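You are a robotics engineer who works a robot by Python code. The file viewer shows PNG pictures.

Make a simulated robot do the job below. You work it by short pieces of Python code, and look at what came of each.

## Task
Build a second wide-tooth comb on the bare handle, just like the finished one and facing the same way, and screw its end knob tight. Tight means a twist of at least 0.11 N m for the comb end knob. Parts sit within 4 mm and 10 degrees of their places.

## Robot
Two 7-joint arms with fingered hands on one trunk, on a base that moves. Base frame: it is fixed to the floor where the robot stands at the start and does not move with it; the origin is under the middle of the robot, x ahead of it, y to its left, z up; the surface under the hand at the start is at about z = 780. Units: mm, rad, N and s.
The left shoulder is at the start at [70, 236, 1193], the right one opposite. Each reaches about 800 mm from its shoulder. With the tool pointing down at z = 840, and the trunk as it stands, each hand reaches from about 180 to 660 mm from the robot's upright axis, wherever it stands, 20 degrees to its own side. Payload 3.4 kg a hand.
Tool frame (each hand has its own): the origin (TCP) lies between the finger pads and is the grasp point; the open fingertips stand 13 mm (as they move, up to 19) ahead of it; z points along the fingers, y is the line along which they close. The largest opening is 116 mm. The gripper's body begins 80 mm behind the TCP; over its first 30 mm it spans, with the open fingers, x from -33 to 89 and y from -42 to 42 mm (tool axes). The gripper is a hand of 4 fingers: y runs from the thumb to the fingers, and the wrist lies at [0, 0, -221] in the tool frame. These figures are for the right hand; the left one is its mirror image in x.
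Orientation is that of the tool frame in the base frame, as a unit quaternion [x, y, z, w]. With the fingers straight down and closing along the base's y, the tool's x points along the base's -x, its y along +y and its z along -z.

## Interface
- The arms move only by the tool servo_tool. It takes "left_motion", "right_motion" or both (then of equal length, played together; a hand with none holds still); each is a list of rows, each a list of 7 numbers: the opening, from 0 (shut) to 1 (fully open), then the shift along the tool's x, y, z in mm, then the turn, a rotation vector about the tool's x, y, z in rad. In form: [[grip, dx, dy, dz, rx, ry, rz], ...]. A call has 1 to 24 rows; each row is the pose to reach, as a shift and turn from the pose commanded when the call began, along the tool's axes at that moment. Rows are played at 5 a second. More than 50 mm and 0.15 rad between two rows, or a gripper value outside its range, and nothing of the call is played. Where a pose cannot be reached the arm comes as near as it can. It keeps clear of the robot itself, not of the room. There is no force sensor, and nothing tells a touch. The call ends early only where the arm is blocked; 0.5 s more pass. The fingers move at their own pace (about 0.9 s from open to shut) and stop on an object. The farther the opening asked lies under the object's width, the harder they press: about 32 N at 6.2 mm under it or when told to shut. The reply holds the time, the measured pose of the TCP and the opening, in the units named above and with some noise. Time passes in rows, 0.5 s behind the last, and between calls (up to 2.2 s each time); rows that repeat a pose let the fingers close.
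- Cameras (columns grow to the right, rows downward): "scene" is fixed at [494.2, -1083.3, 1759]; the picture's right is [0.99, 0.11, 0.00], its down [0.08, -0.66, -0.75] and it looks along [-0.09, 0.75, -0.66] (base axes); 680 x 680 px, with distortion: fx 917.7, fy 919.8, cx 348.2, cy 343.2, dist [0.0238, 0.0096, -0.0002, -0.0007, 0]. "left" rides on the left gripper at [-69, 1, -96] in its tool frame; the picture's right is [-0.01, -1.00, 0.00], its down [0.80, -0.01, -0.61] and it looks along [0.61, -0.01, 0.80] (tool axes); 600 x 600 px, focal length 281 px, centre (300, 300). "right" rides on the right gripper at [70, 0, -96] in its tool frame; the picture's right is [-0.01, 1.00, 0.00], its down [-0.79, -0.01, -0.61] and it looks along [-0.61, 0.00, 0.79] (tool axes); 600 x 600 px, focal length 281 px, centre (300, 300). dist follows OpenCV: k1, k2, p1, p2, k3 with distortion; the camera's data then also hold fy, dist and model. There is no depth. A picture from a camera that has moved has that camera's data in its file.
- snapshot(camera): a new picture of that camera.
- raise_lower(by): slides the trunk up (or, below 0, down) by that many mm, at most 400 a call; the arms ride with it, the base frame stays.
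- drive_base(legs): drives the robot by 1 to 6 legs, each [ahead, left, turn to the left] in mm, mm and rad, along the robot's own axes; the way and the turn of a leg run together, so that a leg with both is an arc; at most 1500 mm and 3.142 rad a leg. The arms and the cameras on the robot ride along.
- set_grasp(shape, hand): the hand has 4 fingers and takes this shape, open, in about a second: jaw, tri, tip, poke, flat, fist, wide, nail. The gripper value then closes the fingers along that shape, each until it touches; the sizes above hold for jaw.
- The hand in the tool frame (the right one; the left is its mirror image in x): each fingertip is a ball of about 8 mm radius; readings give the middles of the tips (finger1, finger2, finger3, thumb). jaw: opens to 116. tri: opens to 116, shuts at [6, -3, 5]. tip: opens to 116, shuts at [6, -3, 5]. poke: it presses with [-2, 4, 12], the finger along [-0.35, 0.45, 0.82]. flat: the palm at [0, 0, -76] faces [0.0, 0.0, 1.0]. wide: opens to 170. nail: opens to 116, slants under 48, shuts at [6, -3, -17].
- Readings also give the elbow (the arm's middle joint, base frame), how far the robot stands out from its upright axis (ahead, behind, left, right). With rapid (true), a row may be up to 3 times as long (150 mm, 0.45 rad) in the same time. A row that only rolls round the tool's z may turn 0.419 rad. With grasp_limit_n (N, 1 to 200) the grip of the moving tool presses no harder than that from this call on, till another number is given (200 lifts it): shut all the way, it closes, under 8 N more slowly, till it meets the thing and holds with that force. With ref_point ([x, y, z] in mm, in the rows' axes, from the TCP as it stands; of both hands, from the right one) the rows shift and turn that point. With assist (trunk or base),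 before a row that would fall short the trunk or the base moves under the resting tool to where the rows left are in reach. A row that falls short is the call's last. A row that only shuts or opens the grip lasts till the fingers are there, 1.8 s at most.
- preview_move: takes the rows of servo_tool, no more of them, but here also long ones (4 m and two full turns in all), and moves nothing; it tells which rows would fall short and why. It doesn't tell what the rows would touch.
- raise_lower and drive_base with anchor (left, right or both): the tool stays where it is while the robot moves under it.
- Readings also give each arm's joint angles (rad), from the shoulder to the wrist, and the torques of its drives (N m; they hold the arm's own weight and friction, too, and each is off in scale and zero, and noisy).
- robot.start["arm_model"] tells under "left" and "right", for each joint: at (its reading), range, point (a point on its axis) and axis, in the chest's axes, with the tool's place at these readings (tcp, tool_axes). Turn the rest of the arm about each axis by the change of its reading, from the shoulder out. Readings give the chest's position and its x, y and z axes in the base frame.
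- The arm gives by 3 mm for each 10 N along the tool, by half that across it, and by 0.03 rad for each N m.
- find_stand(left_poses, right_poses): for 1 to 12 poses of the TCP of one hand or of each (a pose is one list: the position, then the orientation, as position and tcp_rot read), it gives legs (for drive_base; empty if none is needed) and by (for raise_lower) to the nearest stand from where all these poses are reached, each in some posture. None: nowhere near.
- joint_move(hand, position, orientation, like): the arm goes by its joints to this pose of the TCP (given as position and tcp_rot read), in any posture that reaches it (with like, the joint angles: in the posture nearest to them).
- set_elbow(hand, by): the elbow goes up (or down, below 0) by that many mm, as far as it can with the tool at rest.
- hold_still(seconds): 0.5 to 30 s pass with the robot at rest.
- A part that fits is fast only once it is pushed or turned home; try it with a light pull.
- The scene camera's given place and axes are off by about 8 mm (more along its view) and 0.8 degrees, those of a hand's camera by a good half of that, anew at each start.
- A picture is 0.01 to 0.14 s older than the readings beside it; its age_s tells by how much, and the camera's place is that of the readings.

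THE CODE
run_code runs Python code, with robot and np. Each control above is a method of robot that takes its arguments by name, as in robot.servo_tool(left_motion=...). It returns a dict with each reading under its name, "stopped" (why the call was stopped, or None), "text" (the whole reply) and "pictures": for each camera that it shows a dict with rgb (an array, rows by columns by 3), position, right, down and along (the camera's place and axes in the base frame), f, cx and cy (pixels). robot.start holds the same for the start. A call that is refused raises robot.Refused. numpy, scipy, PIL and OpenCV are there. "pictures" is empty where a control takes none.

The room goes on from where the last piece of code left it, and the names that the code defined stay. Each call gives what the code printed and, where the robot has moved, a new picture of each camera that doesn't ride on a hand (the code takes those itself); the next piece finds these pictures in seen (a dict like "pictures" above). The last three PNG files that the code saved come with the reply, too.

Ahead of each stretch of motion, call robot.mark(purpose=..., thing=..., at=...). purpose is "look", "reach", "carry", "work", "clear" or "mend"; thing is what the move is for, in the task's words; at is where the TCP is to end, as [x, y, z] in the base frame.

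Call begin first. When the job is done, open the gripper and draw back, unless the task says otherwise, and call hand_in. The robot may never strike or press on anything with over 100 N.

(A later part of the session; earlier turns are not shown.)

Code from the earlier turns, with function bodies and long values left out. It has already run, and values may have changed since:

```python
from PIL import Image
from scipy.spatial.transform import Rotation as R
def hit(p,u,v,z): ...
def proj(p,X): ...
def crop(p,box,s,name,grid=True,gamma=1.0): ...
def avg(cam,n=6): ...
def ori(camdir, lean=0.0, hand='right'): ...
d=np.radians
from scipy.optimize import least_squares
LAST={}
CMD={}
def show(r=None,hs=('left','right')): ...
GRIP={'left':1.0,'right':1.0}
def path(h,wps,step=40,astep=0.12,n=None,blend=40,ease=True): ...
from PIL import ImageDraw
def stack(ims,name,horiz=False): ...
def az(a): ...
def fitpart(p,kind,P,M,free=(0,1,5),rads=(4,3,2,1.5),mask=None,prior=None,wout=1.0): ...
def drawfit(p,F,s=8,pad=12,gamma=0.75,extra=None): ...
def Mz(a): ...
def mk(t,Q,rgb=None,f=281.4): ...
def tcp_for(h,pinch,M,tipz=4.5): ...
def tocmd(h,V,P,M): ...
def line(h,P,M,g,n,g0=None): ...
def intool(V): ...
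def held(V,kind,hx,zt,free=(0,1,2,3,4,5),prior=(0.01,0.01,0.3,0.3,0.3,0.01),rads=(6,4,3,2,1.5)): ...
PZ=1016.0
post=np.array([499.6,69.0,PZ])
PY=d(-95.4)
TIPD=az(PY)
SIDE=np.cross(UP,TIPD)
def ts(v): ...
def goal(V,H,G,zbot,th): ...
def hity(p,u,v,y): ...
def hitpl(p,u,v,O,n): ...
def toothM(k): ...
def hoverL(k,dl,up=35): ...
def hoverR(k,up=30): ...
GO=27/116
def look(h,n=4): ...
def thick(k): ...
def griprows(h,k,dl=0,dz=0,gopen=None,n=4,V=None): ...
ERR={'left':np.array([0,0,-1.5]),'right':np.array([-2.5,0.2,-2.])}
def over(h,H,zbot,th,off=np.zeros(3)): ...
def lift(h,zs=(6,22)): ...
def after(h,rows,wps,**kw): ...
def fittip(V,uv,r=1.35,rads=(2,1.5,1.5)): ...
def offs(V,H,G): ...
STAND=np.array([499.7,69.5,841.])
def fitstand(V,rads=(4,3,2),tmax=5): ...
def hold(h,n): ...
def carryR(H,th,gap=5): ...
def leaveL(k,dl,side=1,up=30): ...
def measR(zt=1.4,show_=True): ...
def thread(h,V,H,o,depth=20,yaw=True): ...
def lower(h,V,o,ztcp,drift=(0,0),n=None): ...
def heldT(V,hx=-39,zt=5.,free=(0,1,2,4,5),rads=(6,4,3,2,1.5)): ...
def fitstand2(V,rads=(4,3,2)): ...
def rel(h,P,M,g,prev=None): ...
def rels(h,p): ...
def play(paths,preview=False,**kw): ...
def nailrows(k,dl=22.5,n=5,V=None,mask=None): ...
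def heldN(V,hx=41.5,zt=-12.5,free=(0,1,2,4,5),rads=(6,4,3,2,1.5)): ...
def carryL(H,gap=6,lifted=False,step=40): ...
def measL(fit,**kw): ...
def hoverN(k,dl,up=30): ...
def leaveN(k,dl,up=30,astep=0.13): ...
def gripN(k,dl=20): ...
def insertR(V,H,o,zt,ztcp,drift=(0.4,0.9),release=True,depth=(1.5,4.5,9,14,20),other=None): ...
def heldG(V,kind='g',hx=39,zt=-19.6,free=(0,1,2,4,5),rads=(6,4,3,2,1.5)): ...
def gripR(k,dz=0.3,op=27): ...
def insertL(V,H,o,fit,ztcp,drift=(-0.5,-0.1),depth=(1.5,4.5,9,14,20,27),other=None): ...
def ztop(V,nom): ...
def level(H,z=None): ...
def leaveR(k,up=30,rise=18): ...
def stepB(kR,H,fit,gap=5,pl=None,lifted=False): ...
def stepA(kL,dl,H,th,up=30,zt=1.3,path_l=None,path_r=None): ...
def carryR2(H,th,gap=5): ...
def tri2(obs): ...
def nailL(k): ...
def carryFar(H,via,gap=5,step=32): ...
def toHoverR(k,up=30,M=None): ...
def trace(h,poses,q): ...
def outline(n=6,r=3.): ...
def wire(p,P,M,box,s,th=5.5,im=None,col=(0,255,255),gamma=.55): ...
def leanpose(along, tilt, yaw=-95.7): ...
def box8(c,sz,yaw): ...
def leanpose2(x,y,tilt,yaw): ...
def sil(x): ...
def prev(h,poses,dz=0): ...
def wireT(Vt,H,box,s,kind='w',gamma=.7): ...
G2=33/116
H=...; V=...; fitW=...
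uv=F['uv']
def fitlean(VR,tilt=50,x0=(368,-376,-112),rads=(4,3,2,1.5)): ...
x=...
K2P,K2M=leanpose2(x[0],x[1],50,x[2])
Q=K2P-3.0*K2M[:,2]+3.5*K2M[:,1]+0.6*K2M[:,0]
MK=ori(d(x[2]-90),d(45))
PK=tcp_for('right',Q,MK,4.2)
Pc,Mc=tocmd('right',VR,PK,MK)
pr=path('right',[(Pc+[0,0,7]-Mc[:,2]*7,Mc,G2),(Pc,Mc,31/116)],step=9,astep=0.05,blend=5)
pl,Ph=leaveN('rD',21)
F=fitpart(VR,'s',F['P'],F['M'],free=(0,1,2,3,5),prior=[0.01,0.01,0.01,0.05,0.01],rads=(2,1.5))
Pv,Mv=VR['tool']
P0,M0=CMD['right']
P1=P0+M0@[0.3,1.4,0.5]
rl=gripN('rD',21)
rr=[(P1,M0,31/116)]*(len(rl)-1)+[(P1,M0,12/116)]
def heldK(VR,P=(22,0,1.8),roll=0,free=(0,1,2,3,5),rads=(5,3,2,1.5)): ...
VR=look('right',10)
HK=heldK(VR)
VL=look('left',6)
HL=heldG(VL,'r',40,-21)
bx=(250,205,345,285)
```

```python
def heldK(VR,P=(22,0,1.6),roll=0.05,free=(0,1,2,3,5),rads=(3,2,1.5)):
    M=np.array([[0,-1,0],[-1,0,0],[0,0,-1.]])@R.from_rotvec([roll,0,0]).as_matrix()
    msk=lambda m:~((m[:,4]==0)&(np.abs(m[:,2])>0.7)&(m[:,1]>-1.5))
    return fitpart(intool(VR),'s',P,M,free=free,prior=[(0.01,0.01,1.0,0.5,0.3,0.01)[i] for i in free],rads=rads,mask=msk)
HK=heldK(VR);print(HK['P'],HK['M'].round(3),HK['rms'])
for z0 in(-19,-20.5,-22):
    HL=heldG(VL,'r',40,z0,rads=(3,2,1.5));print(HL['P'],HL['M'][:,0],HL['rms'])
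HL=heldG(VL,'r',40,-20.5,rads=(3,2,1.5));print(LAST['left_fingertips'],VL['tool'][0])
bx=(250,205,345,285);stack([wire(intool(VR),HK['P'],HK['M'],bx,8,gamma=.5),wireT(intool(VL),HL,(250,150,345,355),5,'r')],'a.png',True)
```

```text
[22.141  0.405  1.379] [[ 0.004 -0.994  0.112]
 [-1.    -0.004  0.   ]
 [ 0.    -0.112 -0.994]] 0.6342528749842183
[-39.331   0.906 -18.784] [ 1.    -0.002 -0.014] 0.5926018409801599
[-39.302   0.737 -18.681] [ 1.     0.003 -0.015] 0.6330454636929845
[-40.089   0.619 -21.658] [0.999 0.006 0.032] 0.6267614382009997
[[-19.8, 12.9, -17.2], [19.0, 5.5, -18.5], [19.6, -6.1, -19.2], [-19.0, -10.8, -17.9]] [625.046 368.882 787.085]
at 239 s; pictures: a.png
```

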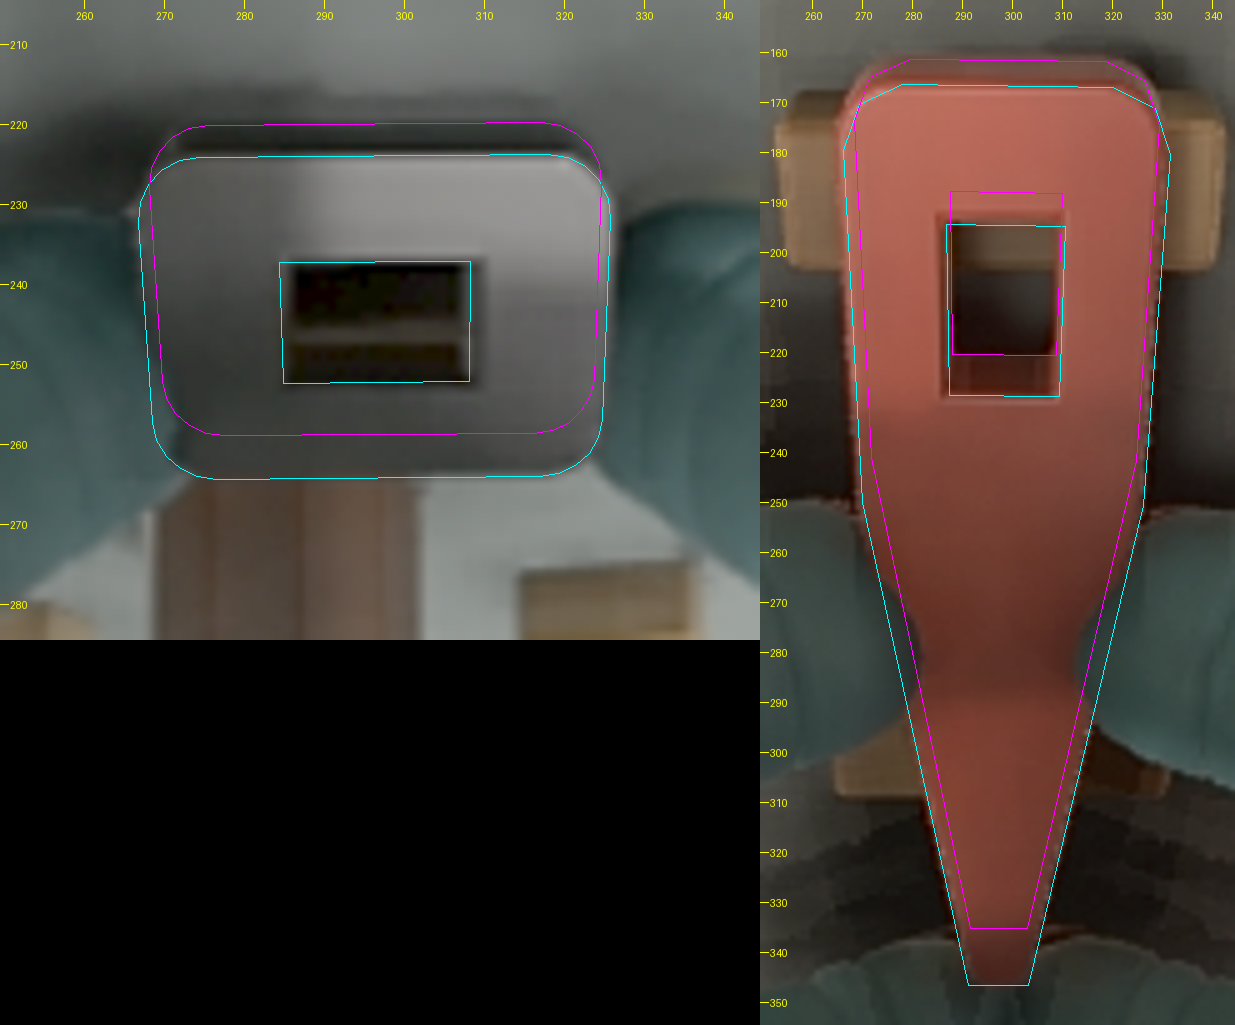

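```python
robot.mark(purpose='carry',thing='black spacer',at=[500,69,990])
play({'left':lift('left',(3,9,17,24)),'right':lift('right',(2.5,8,16,22))})
VR=look('right',10);HK=heldK(VR);print(HK['P'],HK['M'].round(3),HK['rms'],LAST['right_fingertips'])
VL=look('left',6);HL=heldG(VL,'r',39.5,-19.3,rads=(4,3,2,1.5));print(HL['P'],HL['M'][:,0],HL['rms'],LAST['left_fingertips'])
bx=(250,205,345,285);stack([wire(intool(VR),HK['P'],HK['M'],bx,8,gamma=.5),wireT(intool(VL),HL,(250,150,345,355),4,'r')],'a.png',True);show()
```

```text
left t 240.6 at [626.1 368.2 809.5] err [2.3 0.  0.3] rot [ 0.005  0.    -0.006] open 4.6
right t 240.6 at [ 384.3 -381.7  837.7] err [ 4.6 -1.2 -2.7] rot [-0.     0.001  0.003] open 14.2
[22.259  0.549  1.94 ] [[-0.002 -0.996  0.094]
 [-1.     0.002 -0.   ]
 [-0.    -0.094 -0.996]] 0.4338402475030402 [[19.1, 18.5, 4.9], [-18.4, 6.4, 1.4], [-19.8, -7.2, 1.5], [18.0, -14.8, 3.9]]
[-39.456   1.106 -18.51 ] [ 1.    -0.004 -0.006] 0.47820318350211033 [[-19.8, 12.9, -17.2], [19.1, 4.9, -19.0], [19.6, -6.1, -19.2], [-19.0, -10.8, -17.9]]
t 240.6 stopped None
  left [626.1, 368.2, 809.5] [-0.671, 0.741, 0.001, 0.001] open 4.6 tips [[-19.8, 12.9, -17.2], [19.1, 4.9, -19.0], [19.6, -6.1, -19.2], [-19.0, -10.8, -17.9]]
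     q [1.047, 1.089, -1.67, 1.436, -1.765, 0.984, 0.469] tq [10.24, 5.17, 4.16, 1.24, -0.02, -0.06, -0.04] elbow [396.9, 476.0, 1204.9]
  right [384.3, -381.7, 837.7] [0.156, 0.911, -0.064, 0.376] open 14.2 tips [[19.1, 18.5, 4.9], [-18.4, 6.4, 1.4], [-19.8, -7.2, 1.5], [18.0, -14.8, 3.9]]
     q [0.939, 1.545, -2.217, 2.161, -0.637, -0.876, 0.665] tq [1.93, 5.57, 1.38, 2.8, -0.31, -0.42, -0.02] elbow [137.2, -466.8, 1250.8]
at 241 s; pictures: scene, a.png
```

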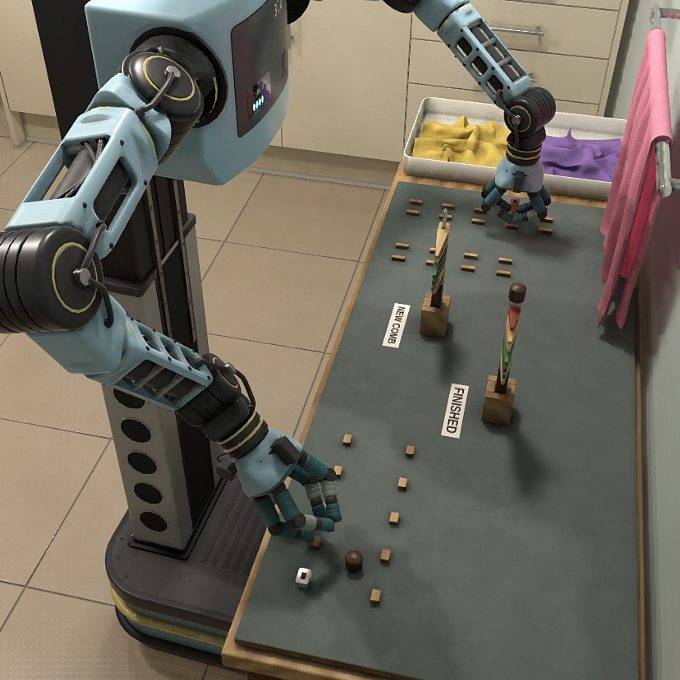

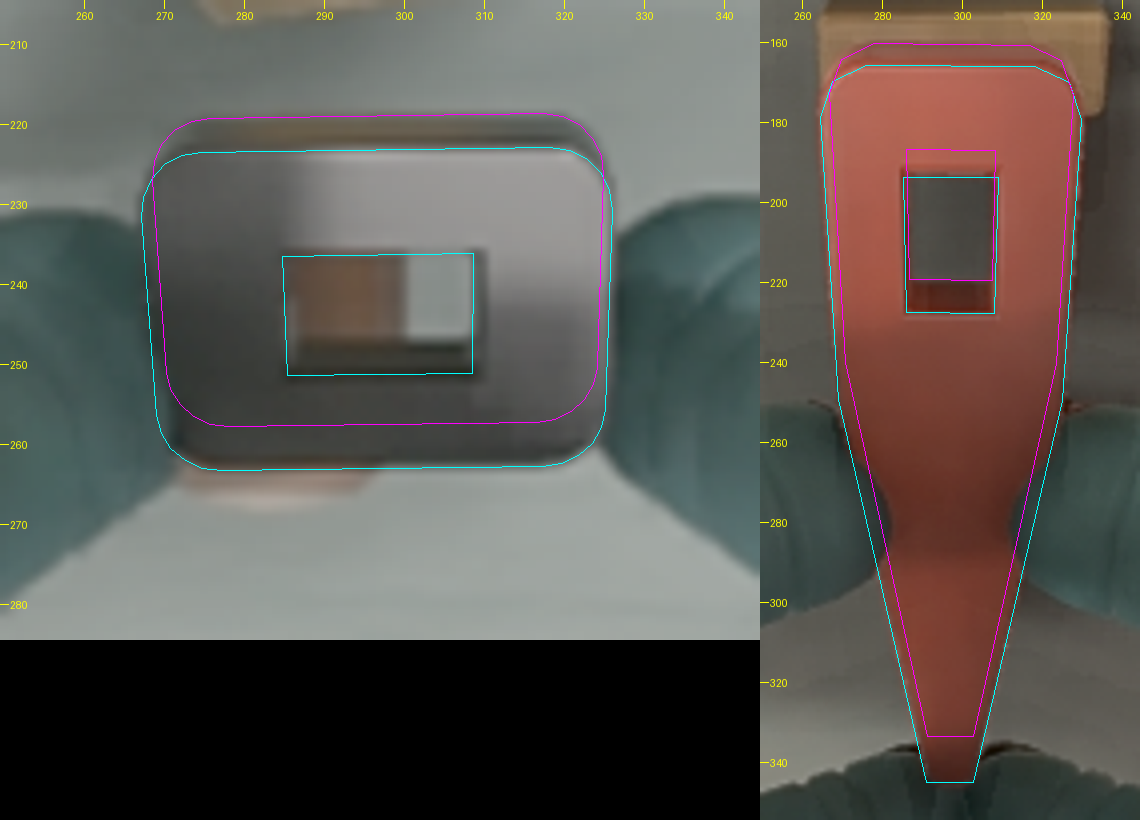

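```python
print(ERR)
Pt,Mt=over('right',HK,PZ+5,5.5,off=np.array([-2.,0,0]));P0,M0=CMD['right'];g=GRIP['right'];print(Pt,Mt.round(2))
w=[(P0+[62,22,42],ori(d(166),d(22)),g),([488,-130,1005],Mt,g),(Pt+[-4,-45,14],Mt,g),(Pt+[0,-8,8],Mt,g),(Pt,Mt,g)]
pr=path('right',w,blend=35,step=30,astep=0.09)
Ptl,Mtl=over('left',level(HL),PZ+5,6);P0,M0=CMD['left'];g=GRIP['left']
pl=path('left',[(P0+[-12,-12,70],M0,g),(Ptl+[30,215,5],Mtl,g)],step=18,blend=40)
print(len(pr),len(pl),min(np.linalg.norm(p-221*m[:,2]-[164,-185,1273]) for p,m,_ in pr))
robot.mark(purpose='carry',thing='black spacer',at=[float(Pt[0]),float(Pt[1]),1000.])
if play({'left':pl,'right':pr},preview=True):
    play({'left':pl,'right':pr})
    V=look('right',10);H=heldK(V,HK['P'],0.09);print(H['P'],H['M'].round(3),H['rms'],'off post',offs(V,H,dict(P=np.r_[post[:2],PZ])))
    bx=(240,110,360,290);im=wire(intool(V),H['P'],H['M'],bx,6,gamma=.6);dr=ImageDraw.Draw(im)
    U=np.vstack([proj(V,[np.r_[post[:2],PZ]+1.4*az(a) for a in np.linspace(0,6.28,12)]),proj(V,[STAND+a*TIPD+b*SIDE for a in np.linspace(-23.2,23.2,12) for b in(-20.2,20.2)]),proj(V,[STAND+a*TIPD+b*SIDE for b in np.linspace(-20.2,20.2,12) for a in(-23.2,23.2)])])
    for q in U:
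        x,y=(q-bx[:2]+0.5)*6;dr.ellipse([x-1.5,y-1.5,x+1.5,y+1.5],fill=(255,0,0))
    stack([im,crop(avg('scene',10),(420,185,470,265),12,None,gamma=.7)],'a.png',True)
```

```text
{'left': array([-0.3,  1.2,  0. ]), 'right': array([-2. ,  0.2, -1.2])}
[ 521.788   66.113 1027.531] [[-0.99  0.1  -0.09]
 [ 0.1   1.    0.01]
 [ 0.09 -0.   -1.  ]]
22 17 292.548700919569
every row is in reach
left t 246.4 at [ 528.1  245.9 1014.9] err [1.  2.5 1.4] rot [ 0.    -0.    -0.001] open 4.5
right t 246.4 at [ 521.1   66.  1025.6] err [-0.7 -0.1 -1.9] rot [-0.004 -0.002  0.01 ] open 13.4
[23.665  1.64   0.756] [[-0.009 -0.967  0.254]
 [-1.     0.009 -0.001]
 [-0.002 -0.254 -0.967]] 0.37851956548913307 off post [-0.47 -1.66 11.22]
at 246 s; pictures: scene, a.png
```

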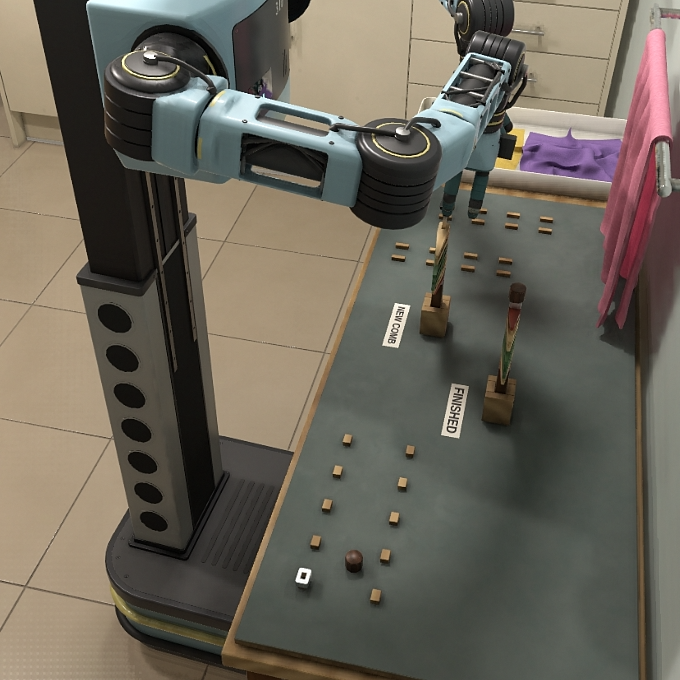

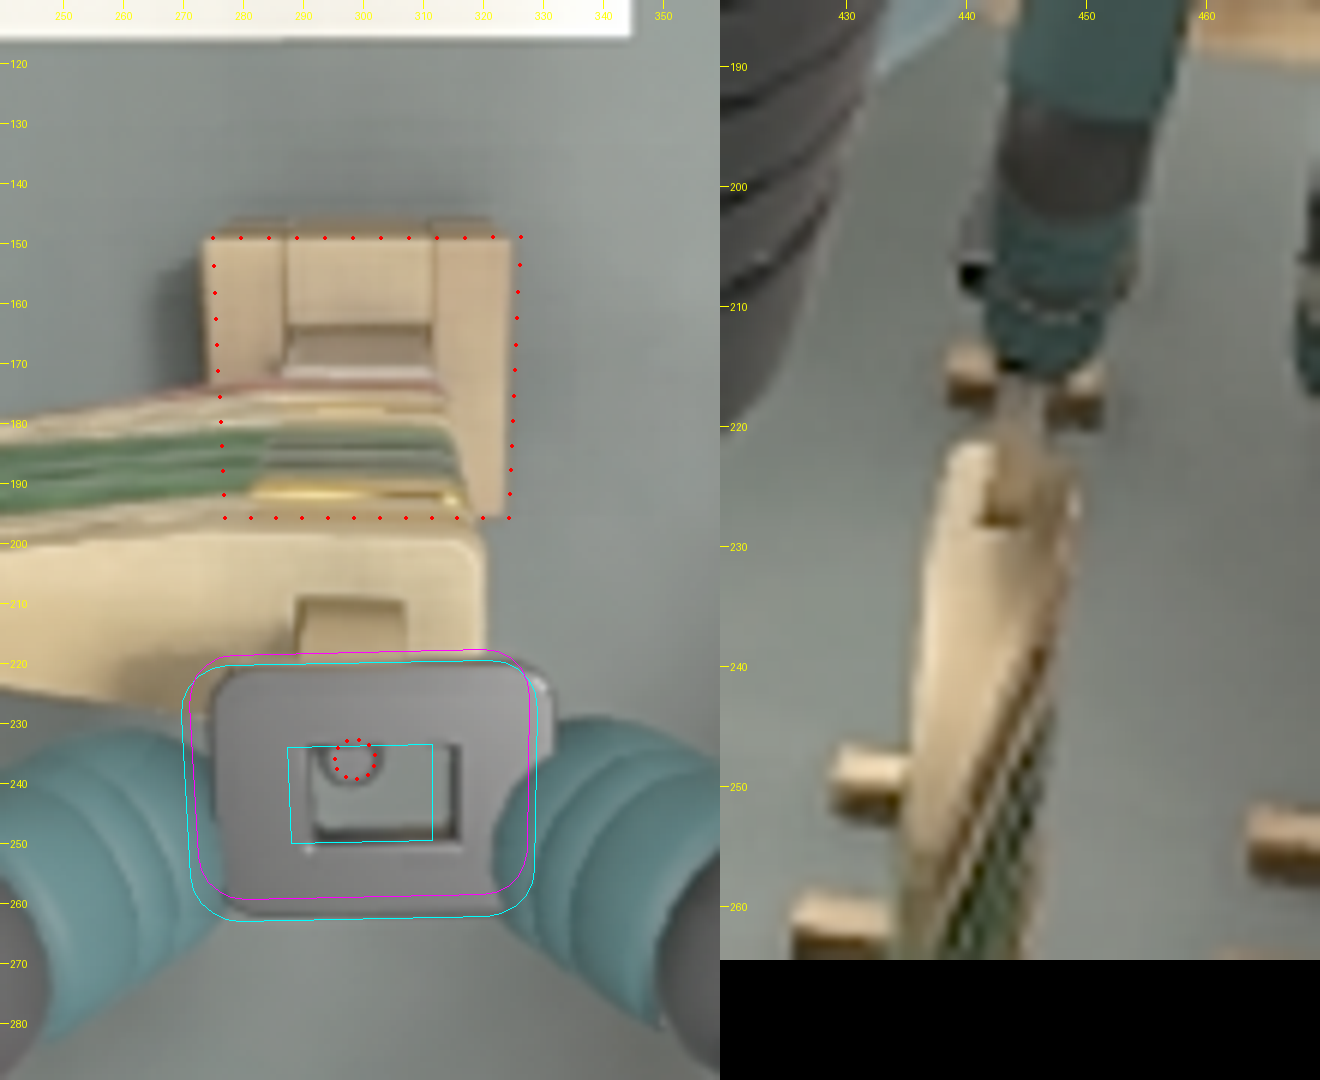

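```python
V=look('right',4)
def heldK2(V,P,roll,rads=(4,3,2,1.5),pz=0.15):
    M=np.array([[0,-1,0],[-1,0,0],[0,0,-1.]])@R.from_rotvec([roll,0,0]).as_matrix()
    msk=lambda m:~((m[:,4]==0)&(np.abs(m[:,2])>0.7)&(m[:,1]>-2.5))
    return fitpart(intool(V),'s',P,M,free=(0,1,2,3,5),prior=[0.01,0.01,pz,0.5,0.01],rads=rads,mask=msk)
P_=hit(intool(V),303.3,241.7,4.8);H=heldK2(V,P_,0.2)
G=fittip(V,proj(V,np.r_[post[:2],PZ])[0]);o=offs(V,H,dict(P=np.r_[post[:2],PZ]))
print(P_,H['P'],H['M'].round(3),H['rms'],'off',o,offs(V,H,G))
bx=(255,200,355,280);im=wire(intool(V),H['P'],H['M'],bx,7,gamma=.6)
if H['rms']<0.7 and abs(o[0])<4 and abs(o[1])<4.5 and np.linalg.norm(H['uv']-[303.3,241.7])<2.5:
    P0,M0=CMD['right'];g=GRIP['right'];Pv,Mv=V['tool'];Mp=Mv@H['M']
    Rf=R.from_matrix(Mz(PY)@Mp.T).as_rotvec();Rf*=0.8;Rr=R.from_rotvec(Rf).as_matrix();hw=Mv@H['P'];hb=hw-Mp[:,2]*5.5
    ob=ts(Pv+hb-np.r_[post[:2],PZ]);print('bottom off',ob,'turn',Rf)
    P1=P0-(ob[0]*TIPD+ob[1]*SIDE)*0.9+hb-Rr@hb;M1=Rr@M0
    rows=[(P1+[0,0,z],M1,g) for z in(0.8,0.3,-3,-7.5,-12)]
    play({'right':rows})
    V2=look('right',4);H2=heldK2(V2,H['P'],0.2);print(H2['P'],H2['M'].round(3),H2['rms'],offs(V2,H2,dict(P=np.r_[post[:2],PZ])))
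    stack([im,wire(intool(V2),H2['P'],H2['M'],(255,170,355,290),7,gamma=.6)],'a.png',True)
else: im.save('a.png')
```

```text
[21.791  3.047  4.8  ] [24.249  3.295 -0.427] [[-0.022 -0.976  0.217]
 [-1.     0.022 -0.   ]
 [-0.005 -0.217 -0.976]] 0.3938219520427929 off [-2.13 -2.15 12.45] [-2.42 -2.2  12.45]
bottom off [-2.11 -1.46  6.99] turn [ 0.013  0.1   -0.025]
right t 248.0 at [ 521.    63.1 1012.7] err [-1.9 -0.4 -0.5] rot [ 0.001 -0.003  0.008] open 13.1
[24.79   3.439 -1.537] [[-0.021 -0.99   0.141]
 [-1.     0.021  0.001]
 [-0.004 -0.141 -0.99 ]] 0.3719636411560849 [-0.63 -1.7   2.91]
at 248 s; pictures: scene, a.png
```

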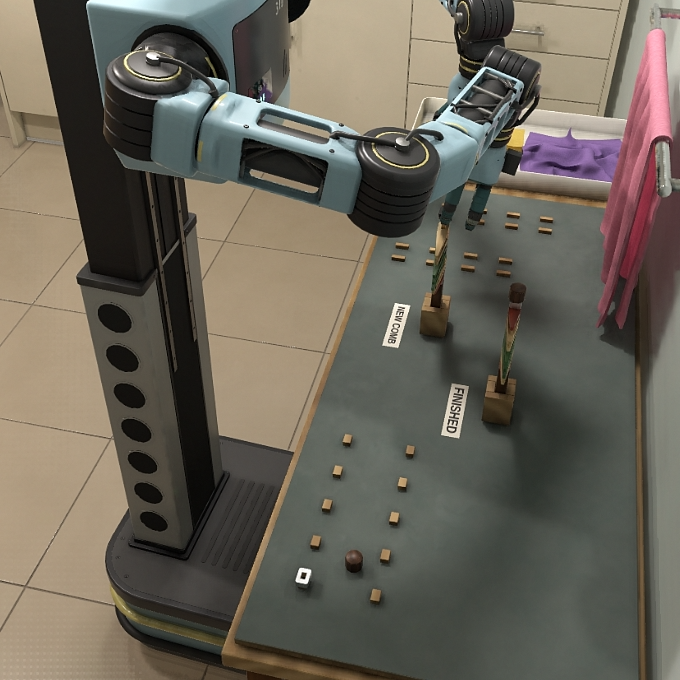

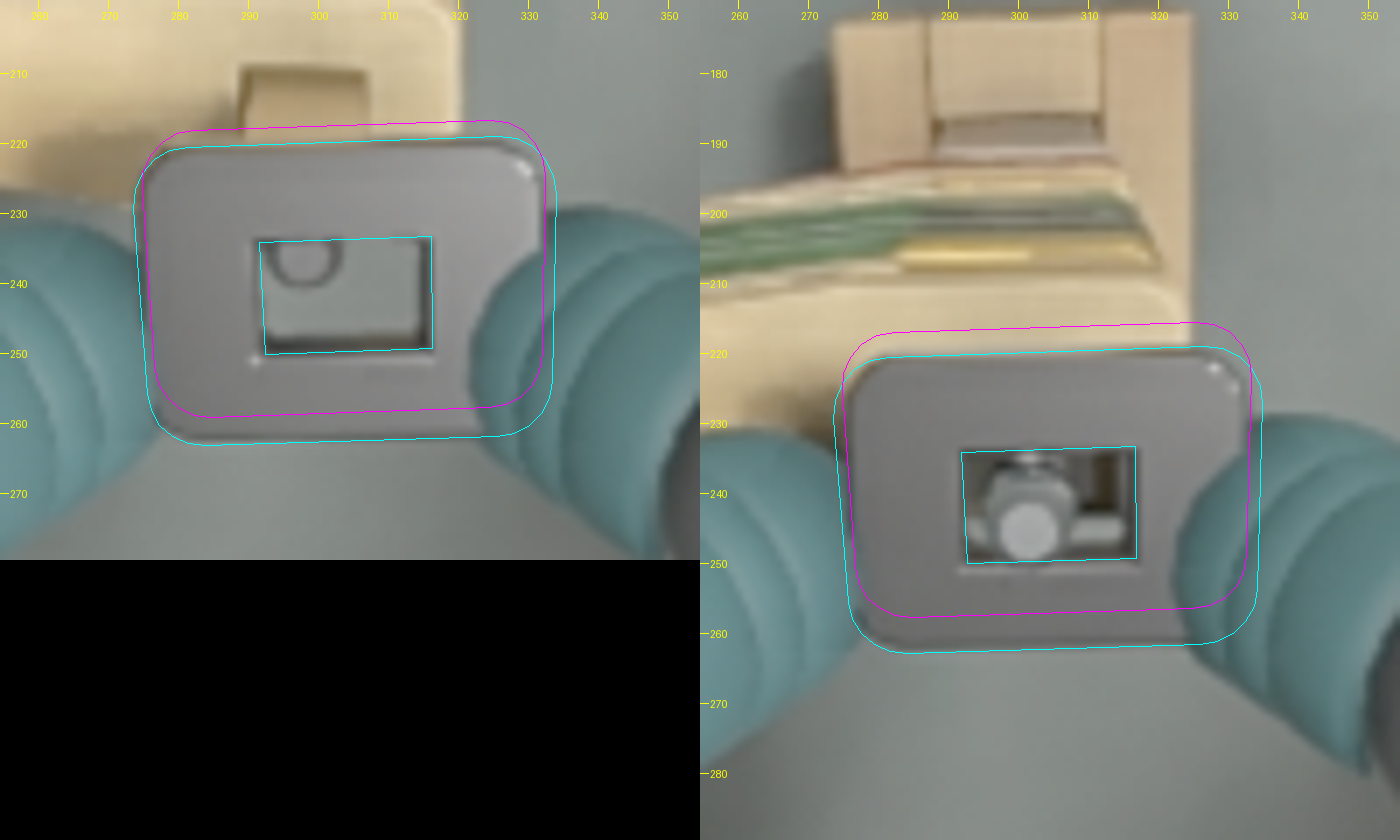

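```python
H2=dict(H2);H2['P']=hit(intool(V2),304.3,241.7,4.6);G=fittip(V2,(301.3,245.4));o=offs(V2,H2,G);print(o,G['uv'],G['r'])
P0,M0=CMD['right'];g=GRIP['right'];ztop_=(V2['tool'][0]+V2['tool'][1]@H2['P'])[2];dz=ztop_-996.5;print(ztop_,dz)
P1=P0-o[0]*TIPD*0.9-o[1]*SIDE*0.8
rows=[(P1-[0,0,dz*f],M0,g) for f in(0.12,0.35,0.65,0.9,1,1)]+[(P1-[0,0,dz],M0,G2)]
play({'right':rows})
V3=look('right',6);stack([crop(V3,(225,170,365,300),6,None,gamma=.6),crop(avg('scene',10),(420,195,470,265),11,None,gamma=.7)],'a.png',True)
VL=look('left',6);HL=heldG(VL,'r',39.5,-18.6,rads=(4,3,2,1.5));print(HL['P'],HL['M'][:,0],HL['rms']);wireT(intool(VL),HL,(250,150,345,355),4,'r').save('b.png')
```

```text
[-1.14 -0.48 -3.67] [301.509 245.512] 1.5445353857976216
1012.3294103988376 15.829410398837581
right t 250.3 at [523.7  62.8 995.8] err [ 0.5  0.4 -1.5] rot [-0.001 -0.003  0.009] open 32.7
[-40.198   1.188 -18.048] [ 0.999 -0.007 -0.031] 0.6296007886437345
at 250 s; pictures: scene, a.png, b.png
```

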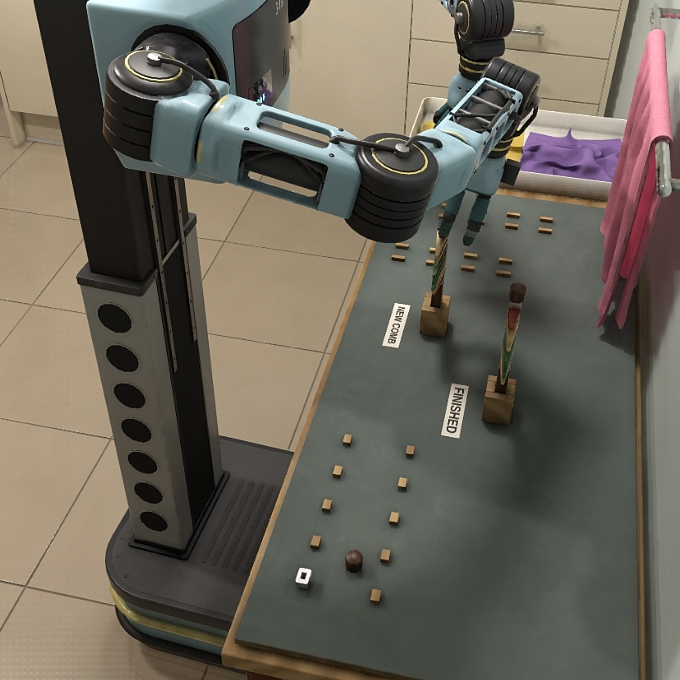

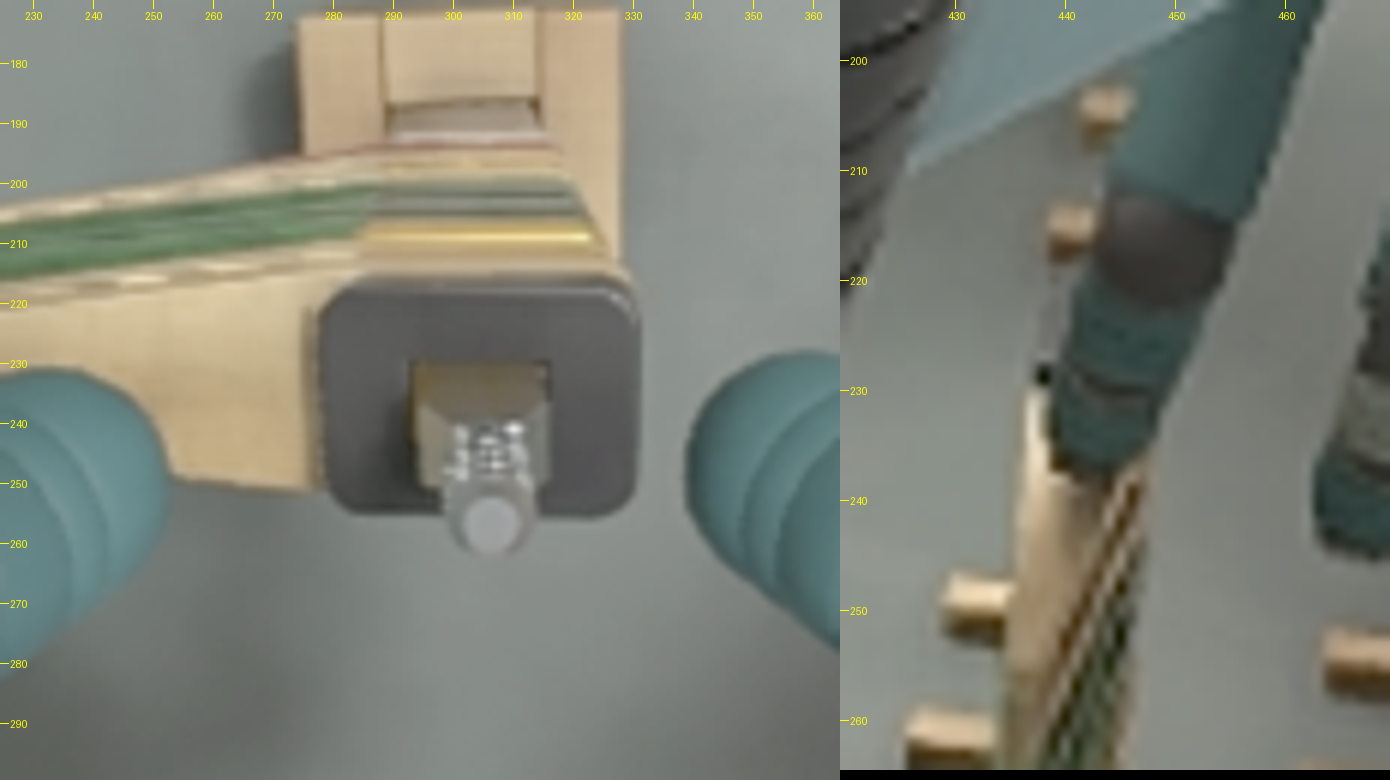

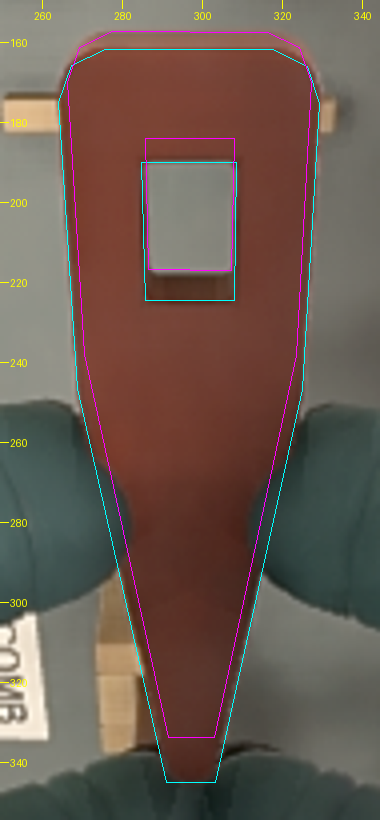

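```python
P0,M0=CMD['right'];Ph,Mh=hoverR('w1',30);Ph=Ph-np.array([3.0,-1.,-0.5])
pr=path('right',[(P0+[-2,0,50],M0,G2),([490,-110,1025],ori(d(150),0),GO),([452,-290,915],ori(d(100),0),GO),(Ph+[18,12,30],Mh,GO),(Ph,Mh,GO)],step=33,astep=0.13,blend=25)
Pt,Mt=over('left',level(HL),PZ+5,6);Pt=Pt-[1,0.5,0.8];g=GRIP['left']
pl=hold('left',3)+path('left',[(Pt+[8,90,20],Mt,g),(Pt+[1,12,16],Mt,g),(Pt,Mt,g)],blend=30,step=20)
print(len(pr),len(pl));print([int(a[0][1]-b[0][1]) for a,b in zip(pl,pr)])
robot.mark(purpose='carry',thing='red tooth',at=[float(Pt[0]),float(Pt[1]),983.5])
if play({'left':pl,'right':pr},preview=True):
    play({'left':pl,'right':pr})
    fitR=lambda V:heldG(V,'r',40.2,-18.2,rads=(4,3,2,1.5))
    V,H,S_,G=measL(fitR)
    VR=look('right',10);Image.fromarray(VR['rgb']).save('b.png')
```

```text
22 16
[180, 187, 212, 233, 245, 257, 269, 278, 286, 292, 299, 306, 309, 318, 339, 364]
every row is in reach
left t 255.9 at [ 496.5   27.  1009.6] err [ 0.5 -0.2  1.4] rot [ 0.003 -0.     0.002] open 4.5
right t 255.9 at [ 369.4 -460.6  841.1] err [ 3.1 -0.9 -2. ] rot [0.    0.    0.008] open 25.8
held [-40.27   1.22 -18.4 ] [ 1.    -0.008 -0.013] rms 0.51 | off stand [  1.3   -0.48 186.74] off tip [ 0.25 -0.35 11.74] r 1.57
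at 256 s; pictures: scene, a.png, b.png
```

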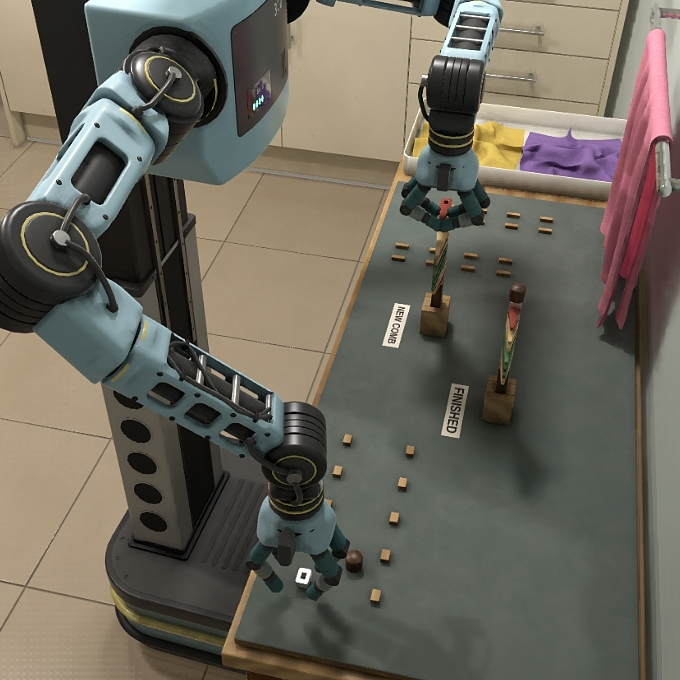

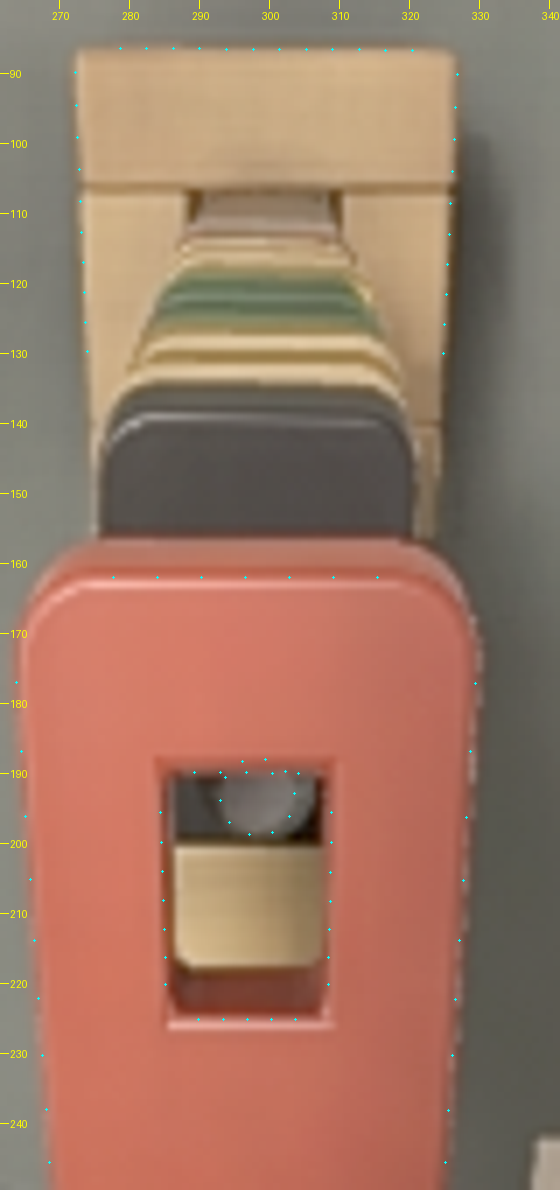

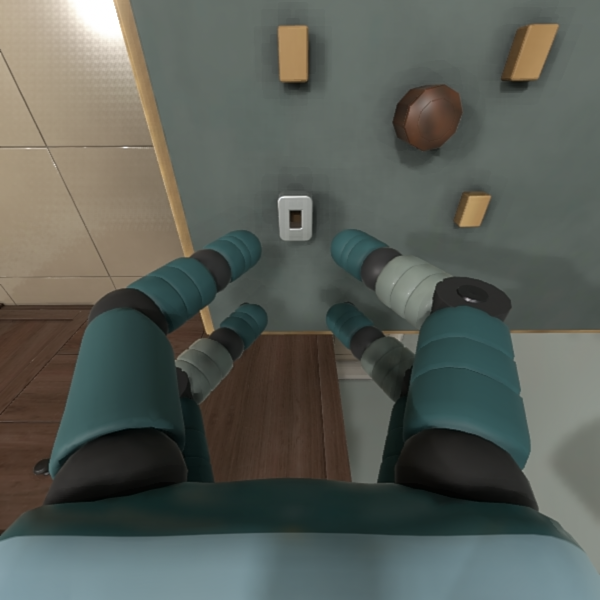

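```python
KNviews=[VR]
V3=insertL(V,H,(0.7,-0.4),fitR,983.5,depth=(1.5,4.5,9,14),other=lambda:gripR('w1',-0.6,25))
VR=look('right',8);KNviews.append(VR);HW=held(VR,'s',18.5,-0.8,(0,1,2,5),rads=(5,3,2,1.5));print(HW['P'],HW['M'][:,0],HW['rms'],LAST['right_fingertips'])
drawfit(intool(VR),HW,7,pad=25).save('c.png')
```

```text
left t 257.3 at [497.6  28.2 996. ] err [1.1 0.3 1.8] rot [0.001 0.001 0.002] open 4.5
shift px 0.3 rms 0.57 [-40.2   1.3 -17.9] off [  0.31  -0.13 173.11]
w1 seen [-0.3  1.   0. ] yaw -95.1 rms 0.48
left t 259.5 at [497.3  28.5 982.3] err [0.6 0.3 0.8] rot [ 0.003 -0.     0.002] open 27.7
right t 259.5 at [ 369.2 -460.8  808.2] err [ 3.4 -2.3 -0.8] rot [ 0.002 -0.002  0.012] open 12.8
[18.211  0.369 -0.045] [-1.    0.01  0.  ] 0.521783498053964 [[19.1, 13.4, 3.0], [-18.7, 6.3, 1.1], [-18.5, -5.6, 1.1], [19.0, -12.7, 3.2]]
at 260 s; pictures: scene, b.png, a.png, c.png
```

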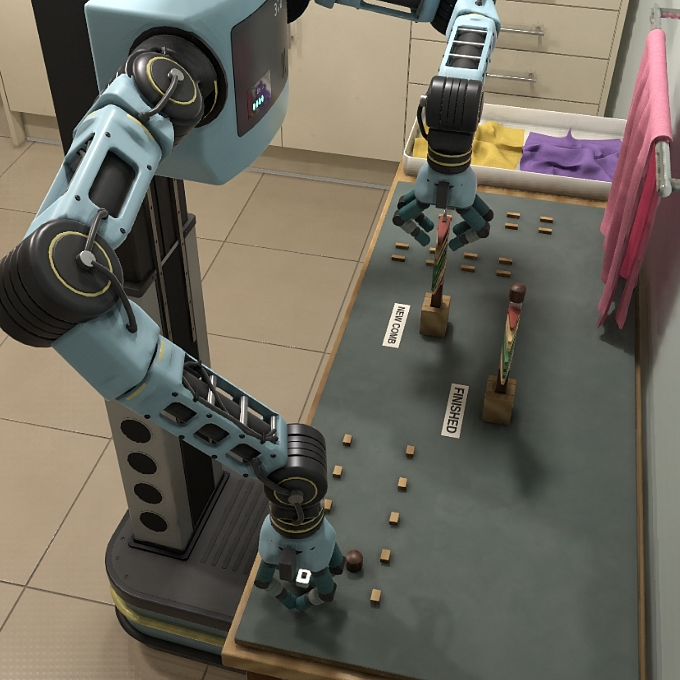

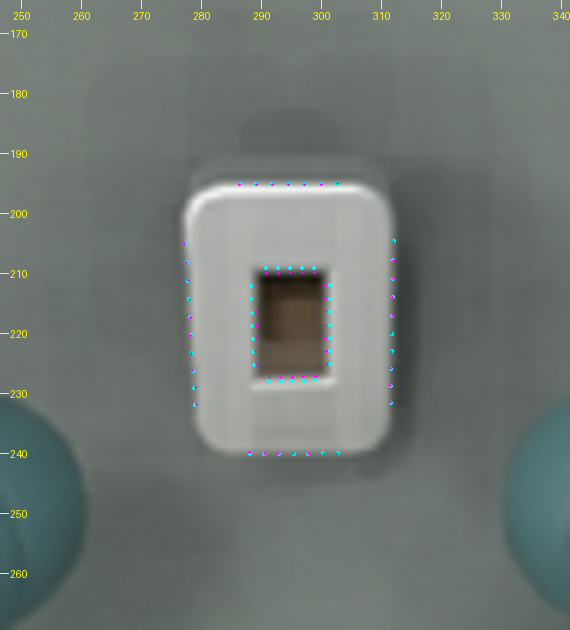

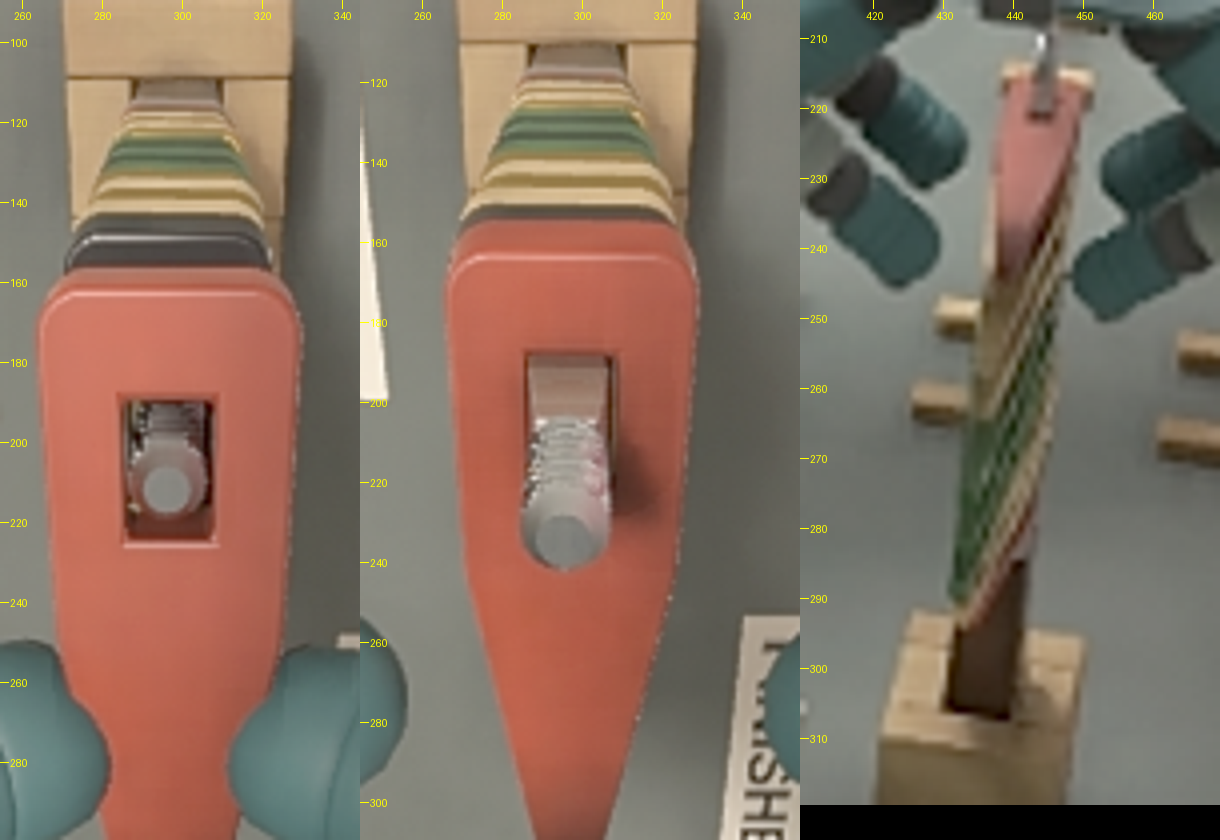

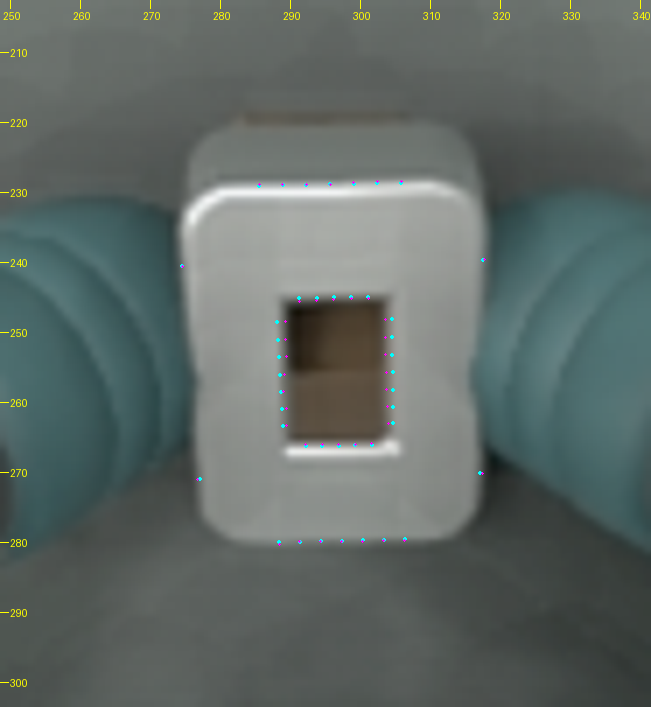

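```python
print(LAST['right_joint angles'])
P0,M0=CMD['left'];top=np.array([P0[0],P0[1],1035.])+TIPD*3
pl=path('left',[(top,M0,GO),(top+[10,100,8],M0,GO),([525,265,1055],M0,GO)],blend=22,step=26)
Pt,Mt=over('right',HW,PZ+5,9);Pt=Pt-[1.2,0,0];P0,M0=CMD['right'];g=GRIP['right']
w=[(P0+[32,22,62],M0,g),([468,-280,925],Mt,g),(Pt+[-12,-110,12],Mt,g),(Pt+[-1,-12,10],Mt,g),(Pt,Mt,g)]
pr=after('right',lift('right',(3,10,22)),w,blend=35,step=34)
robot.mark(purpose='carry',thing='white spacer',at=[float(Pt[0]),float(Pt[1]),1009.]);print(len(pl),len(pr))
if play({'left':pl,'right':pr},preview=True):
    play({'left':pl,'right':pr})
    V,H,S_,G=measR(0.0);print(held(V,'s',18.2,0,(0,1,2,5),rads=(3,2,1.5))['P'],LAST['right_joint angles'])
    VL=look('left',8);Image.fromarray(VL['rgb']).save('b.png')
```

```text
[0.852, 1.508, -1.67, 1.737, 1.339, -0.777, 0.267]
13 23
every row is in reach
left t 265.4 at [ 525.5  266.2 1055.1] err [0.5 1.2 0.1] rot [0.    0.    0.002] open 27.7
right t 265.4 at [ 496.3   52.8 1031. ] err [-1.8  2.1 -0.2] rot [-0.003 -0.006  0.008] open 11.8
held [18.44 -0.54  0.  ] yaw -0.006 rms 0.40 | off stand [ -1.77  -3.02 189.99] off shaft [-1.77 -3.72 14.99]
[18.098 -0.533  0.68 ] [1.391, 0.147, -1.503, 1.772, 1.395, -1.648, 1.56]
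at 265 s; pictures: scene, a.png, b.png
```

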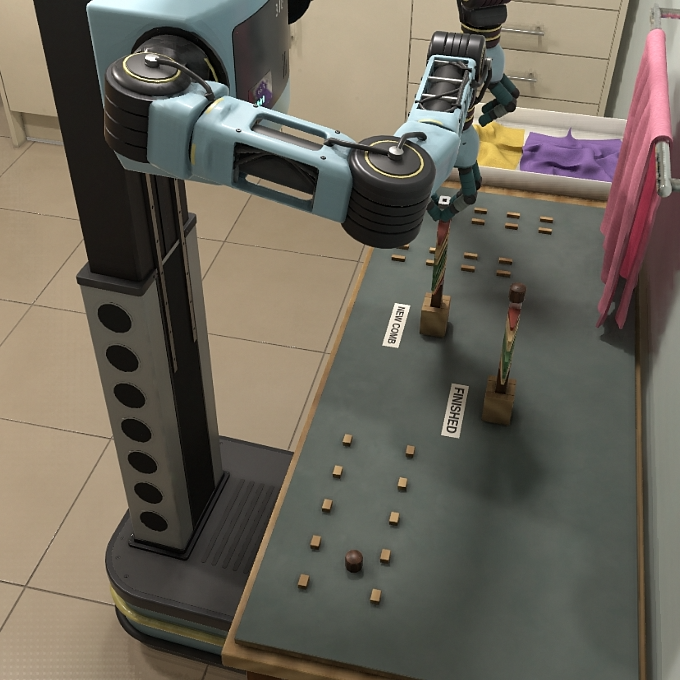

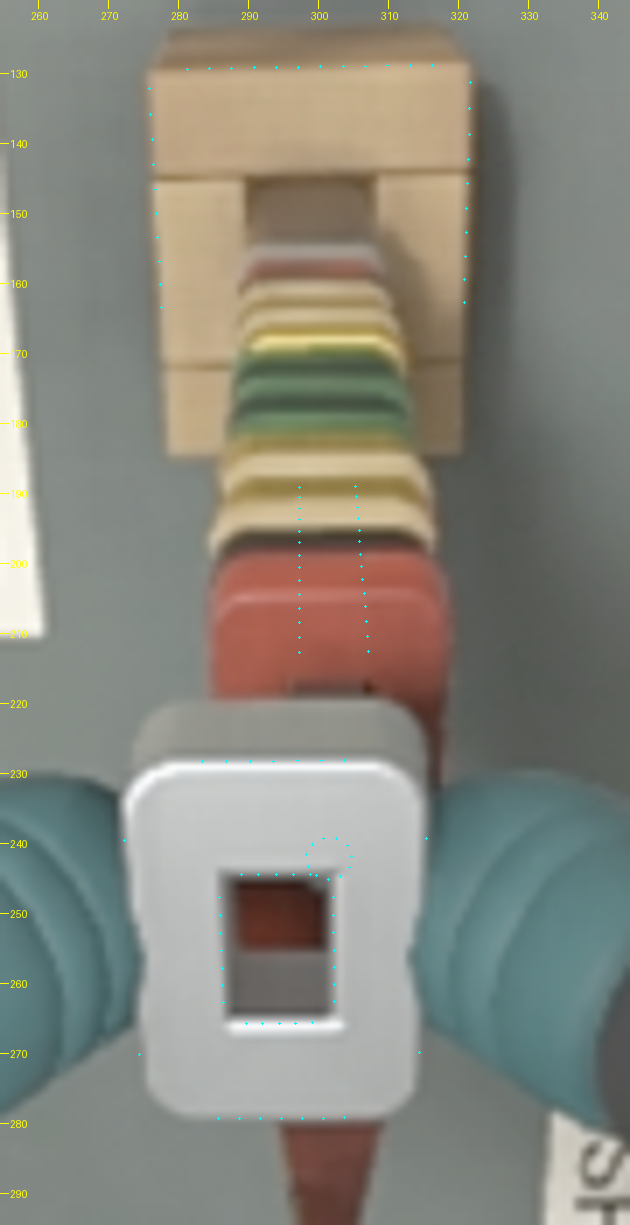

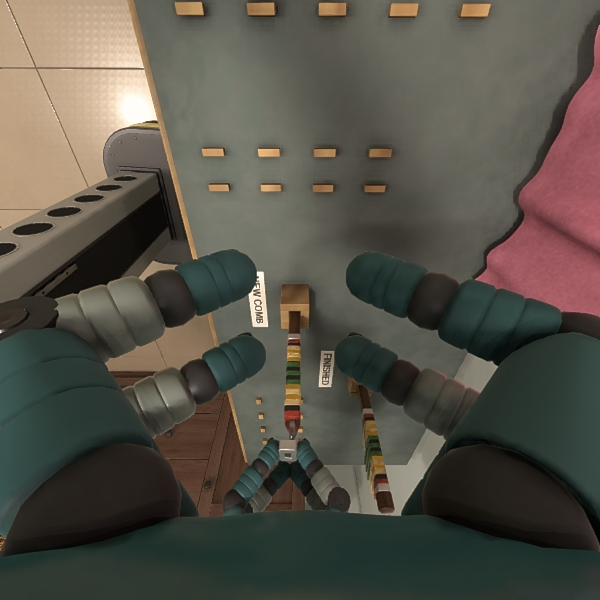

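```python
V3=insertR(V,H,(-1.4,-3.0),0.3,1008,depth=(0.5,2.5,6,10.5,15))
if V3 is not False:
    VL=look('left',10);crop(VL,(255,325,405,525),6,'b.png',gamma=.75)
```

```text
right t 267.0 at [ 499.7   49.7 1018.2] err [-1.1  1.   2. ] rot [-0.002 -0.004  0.008] open 7.0
shift px 3.2 rms 0.75 off [  1.47   1.82 176.32]
SHIFTED
at 267 s; pictures: scene, a.png
```

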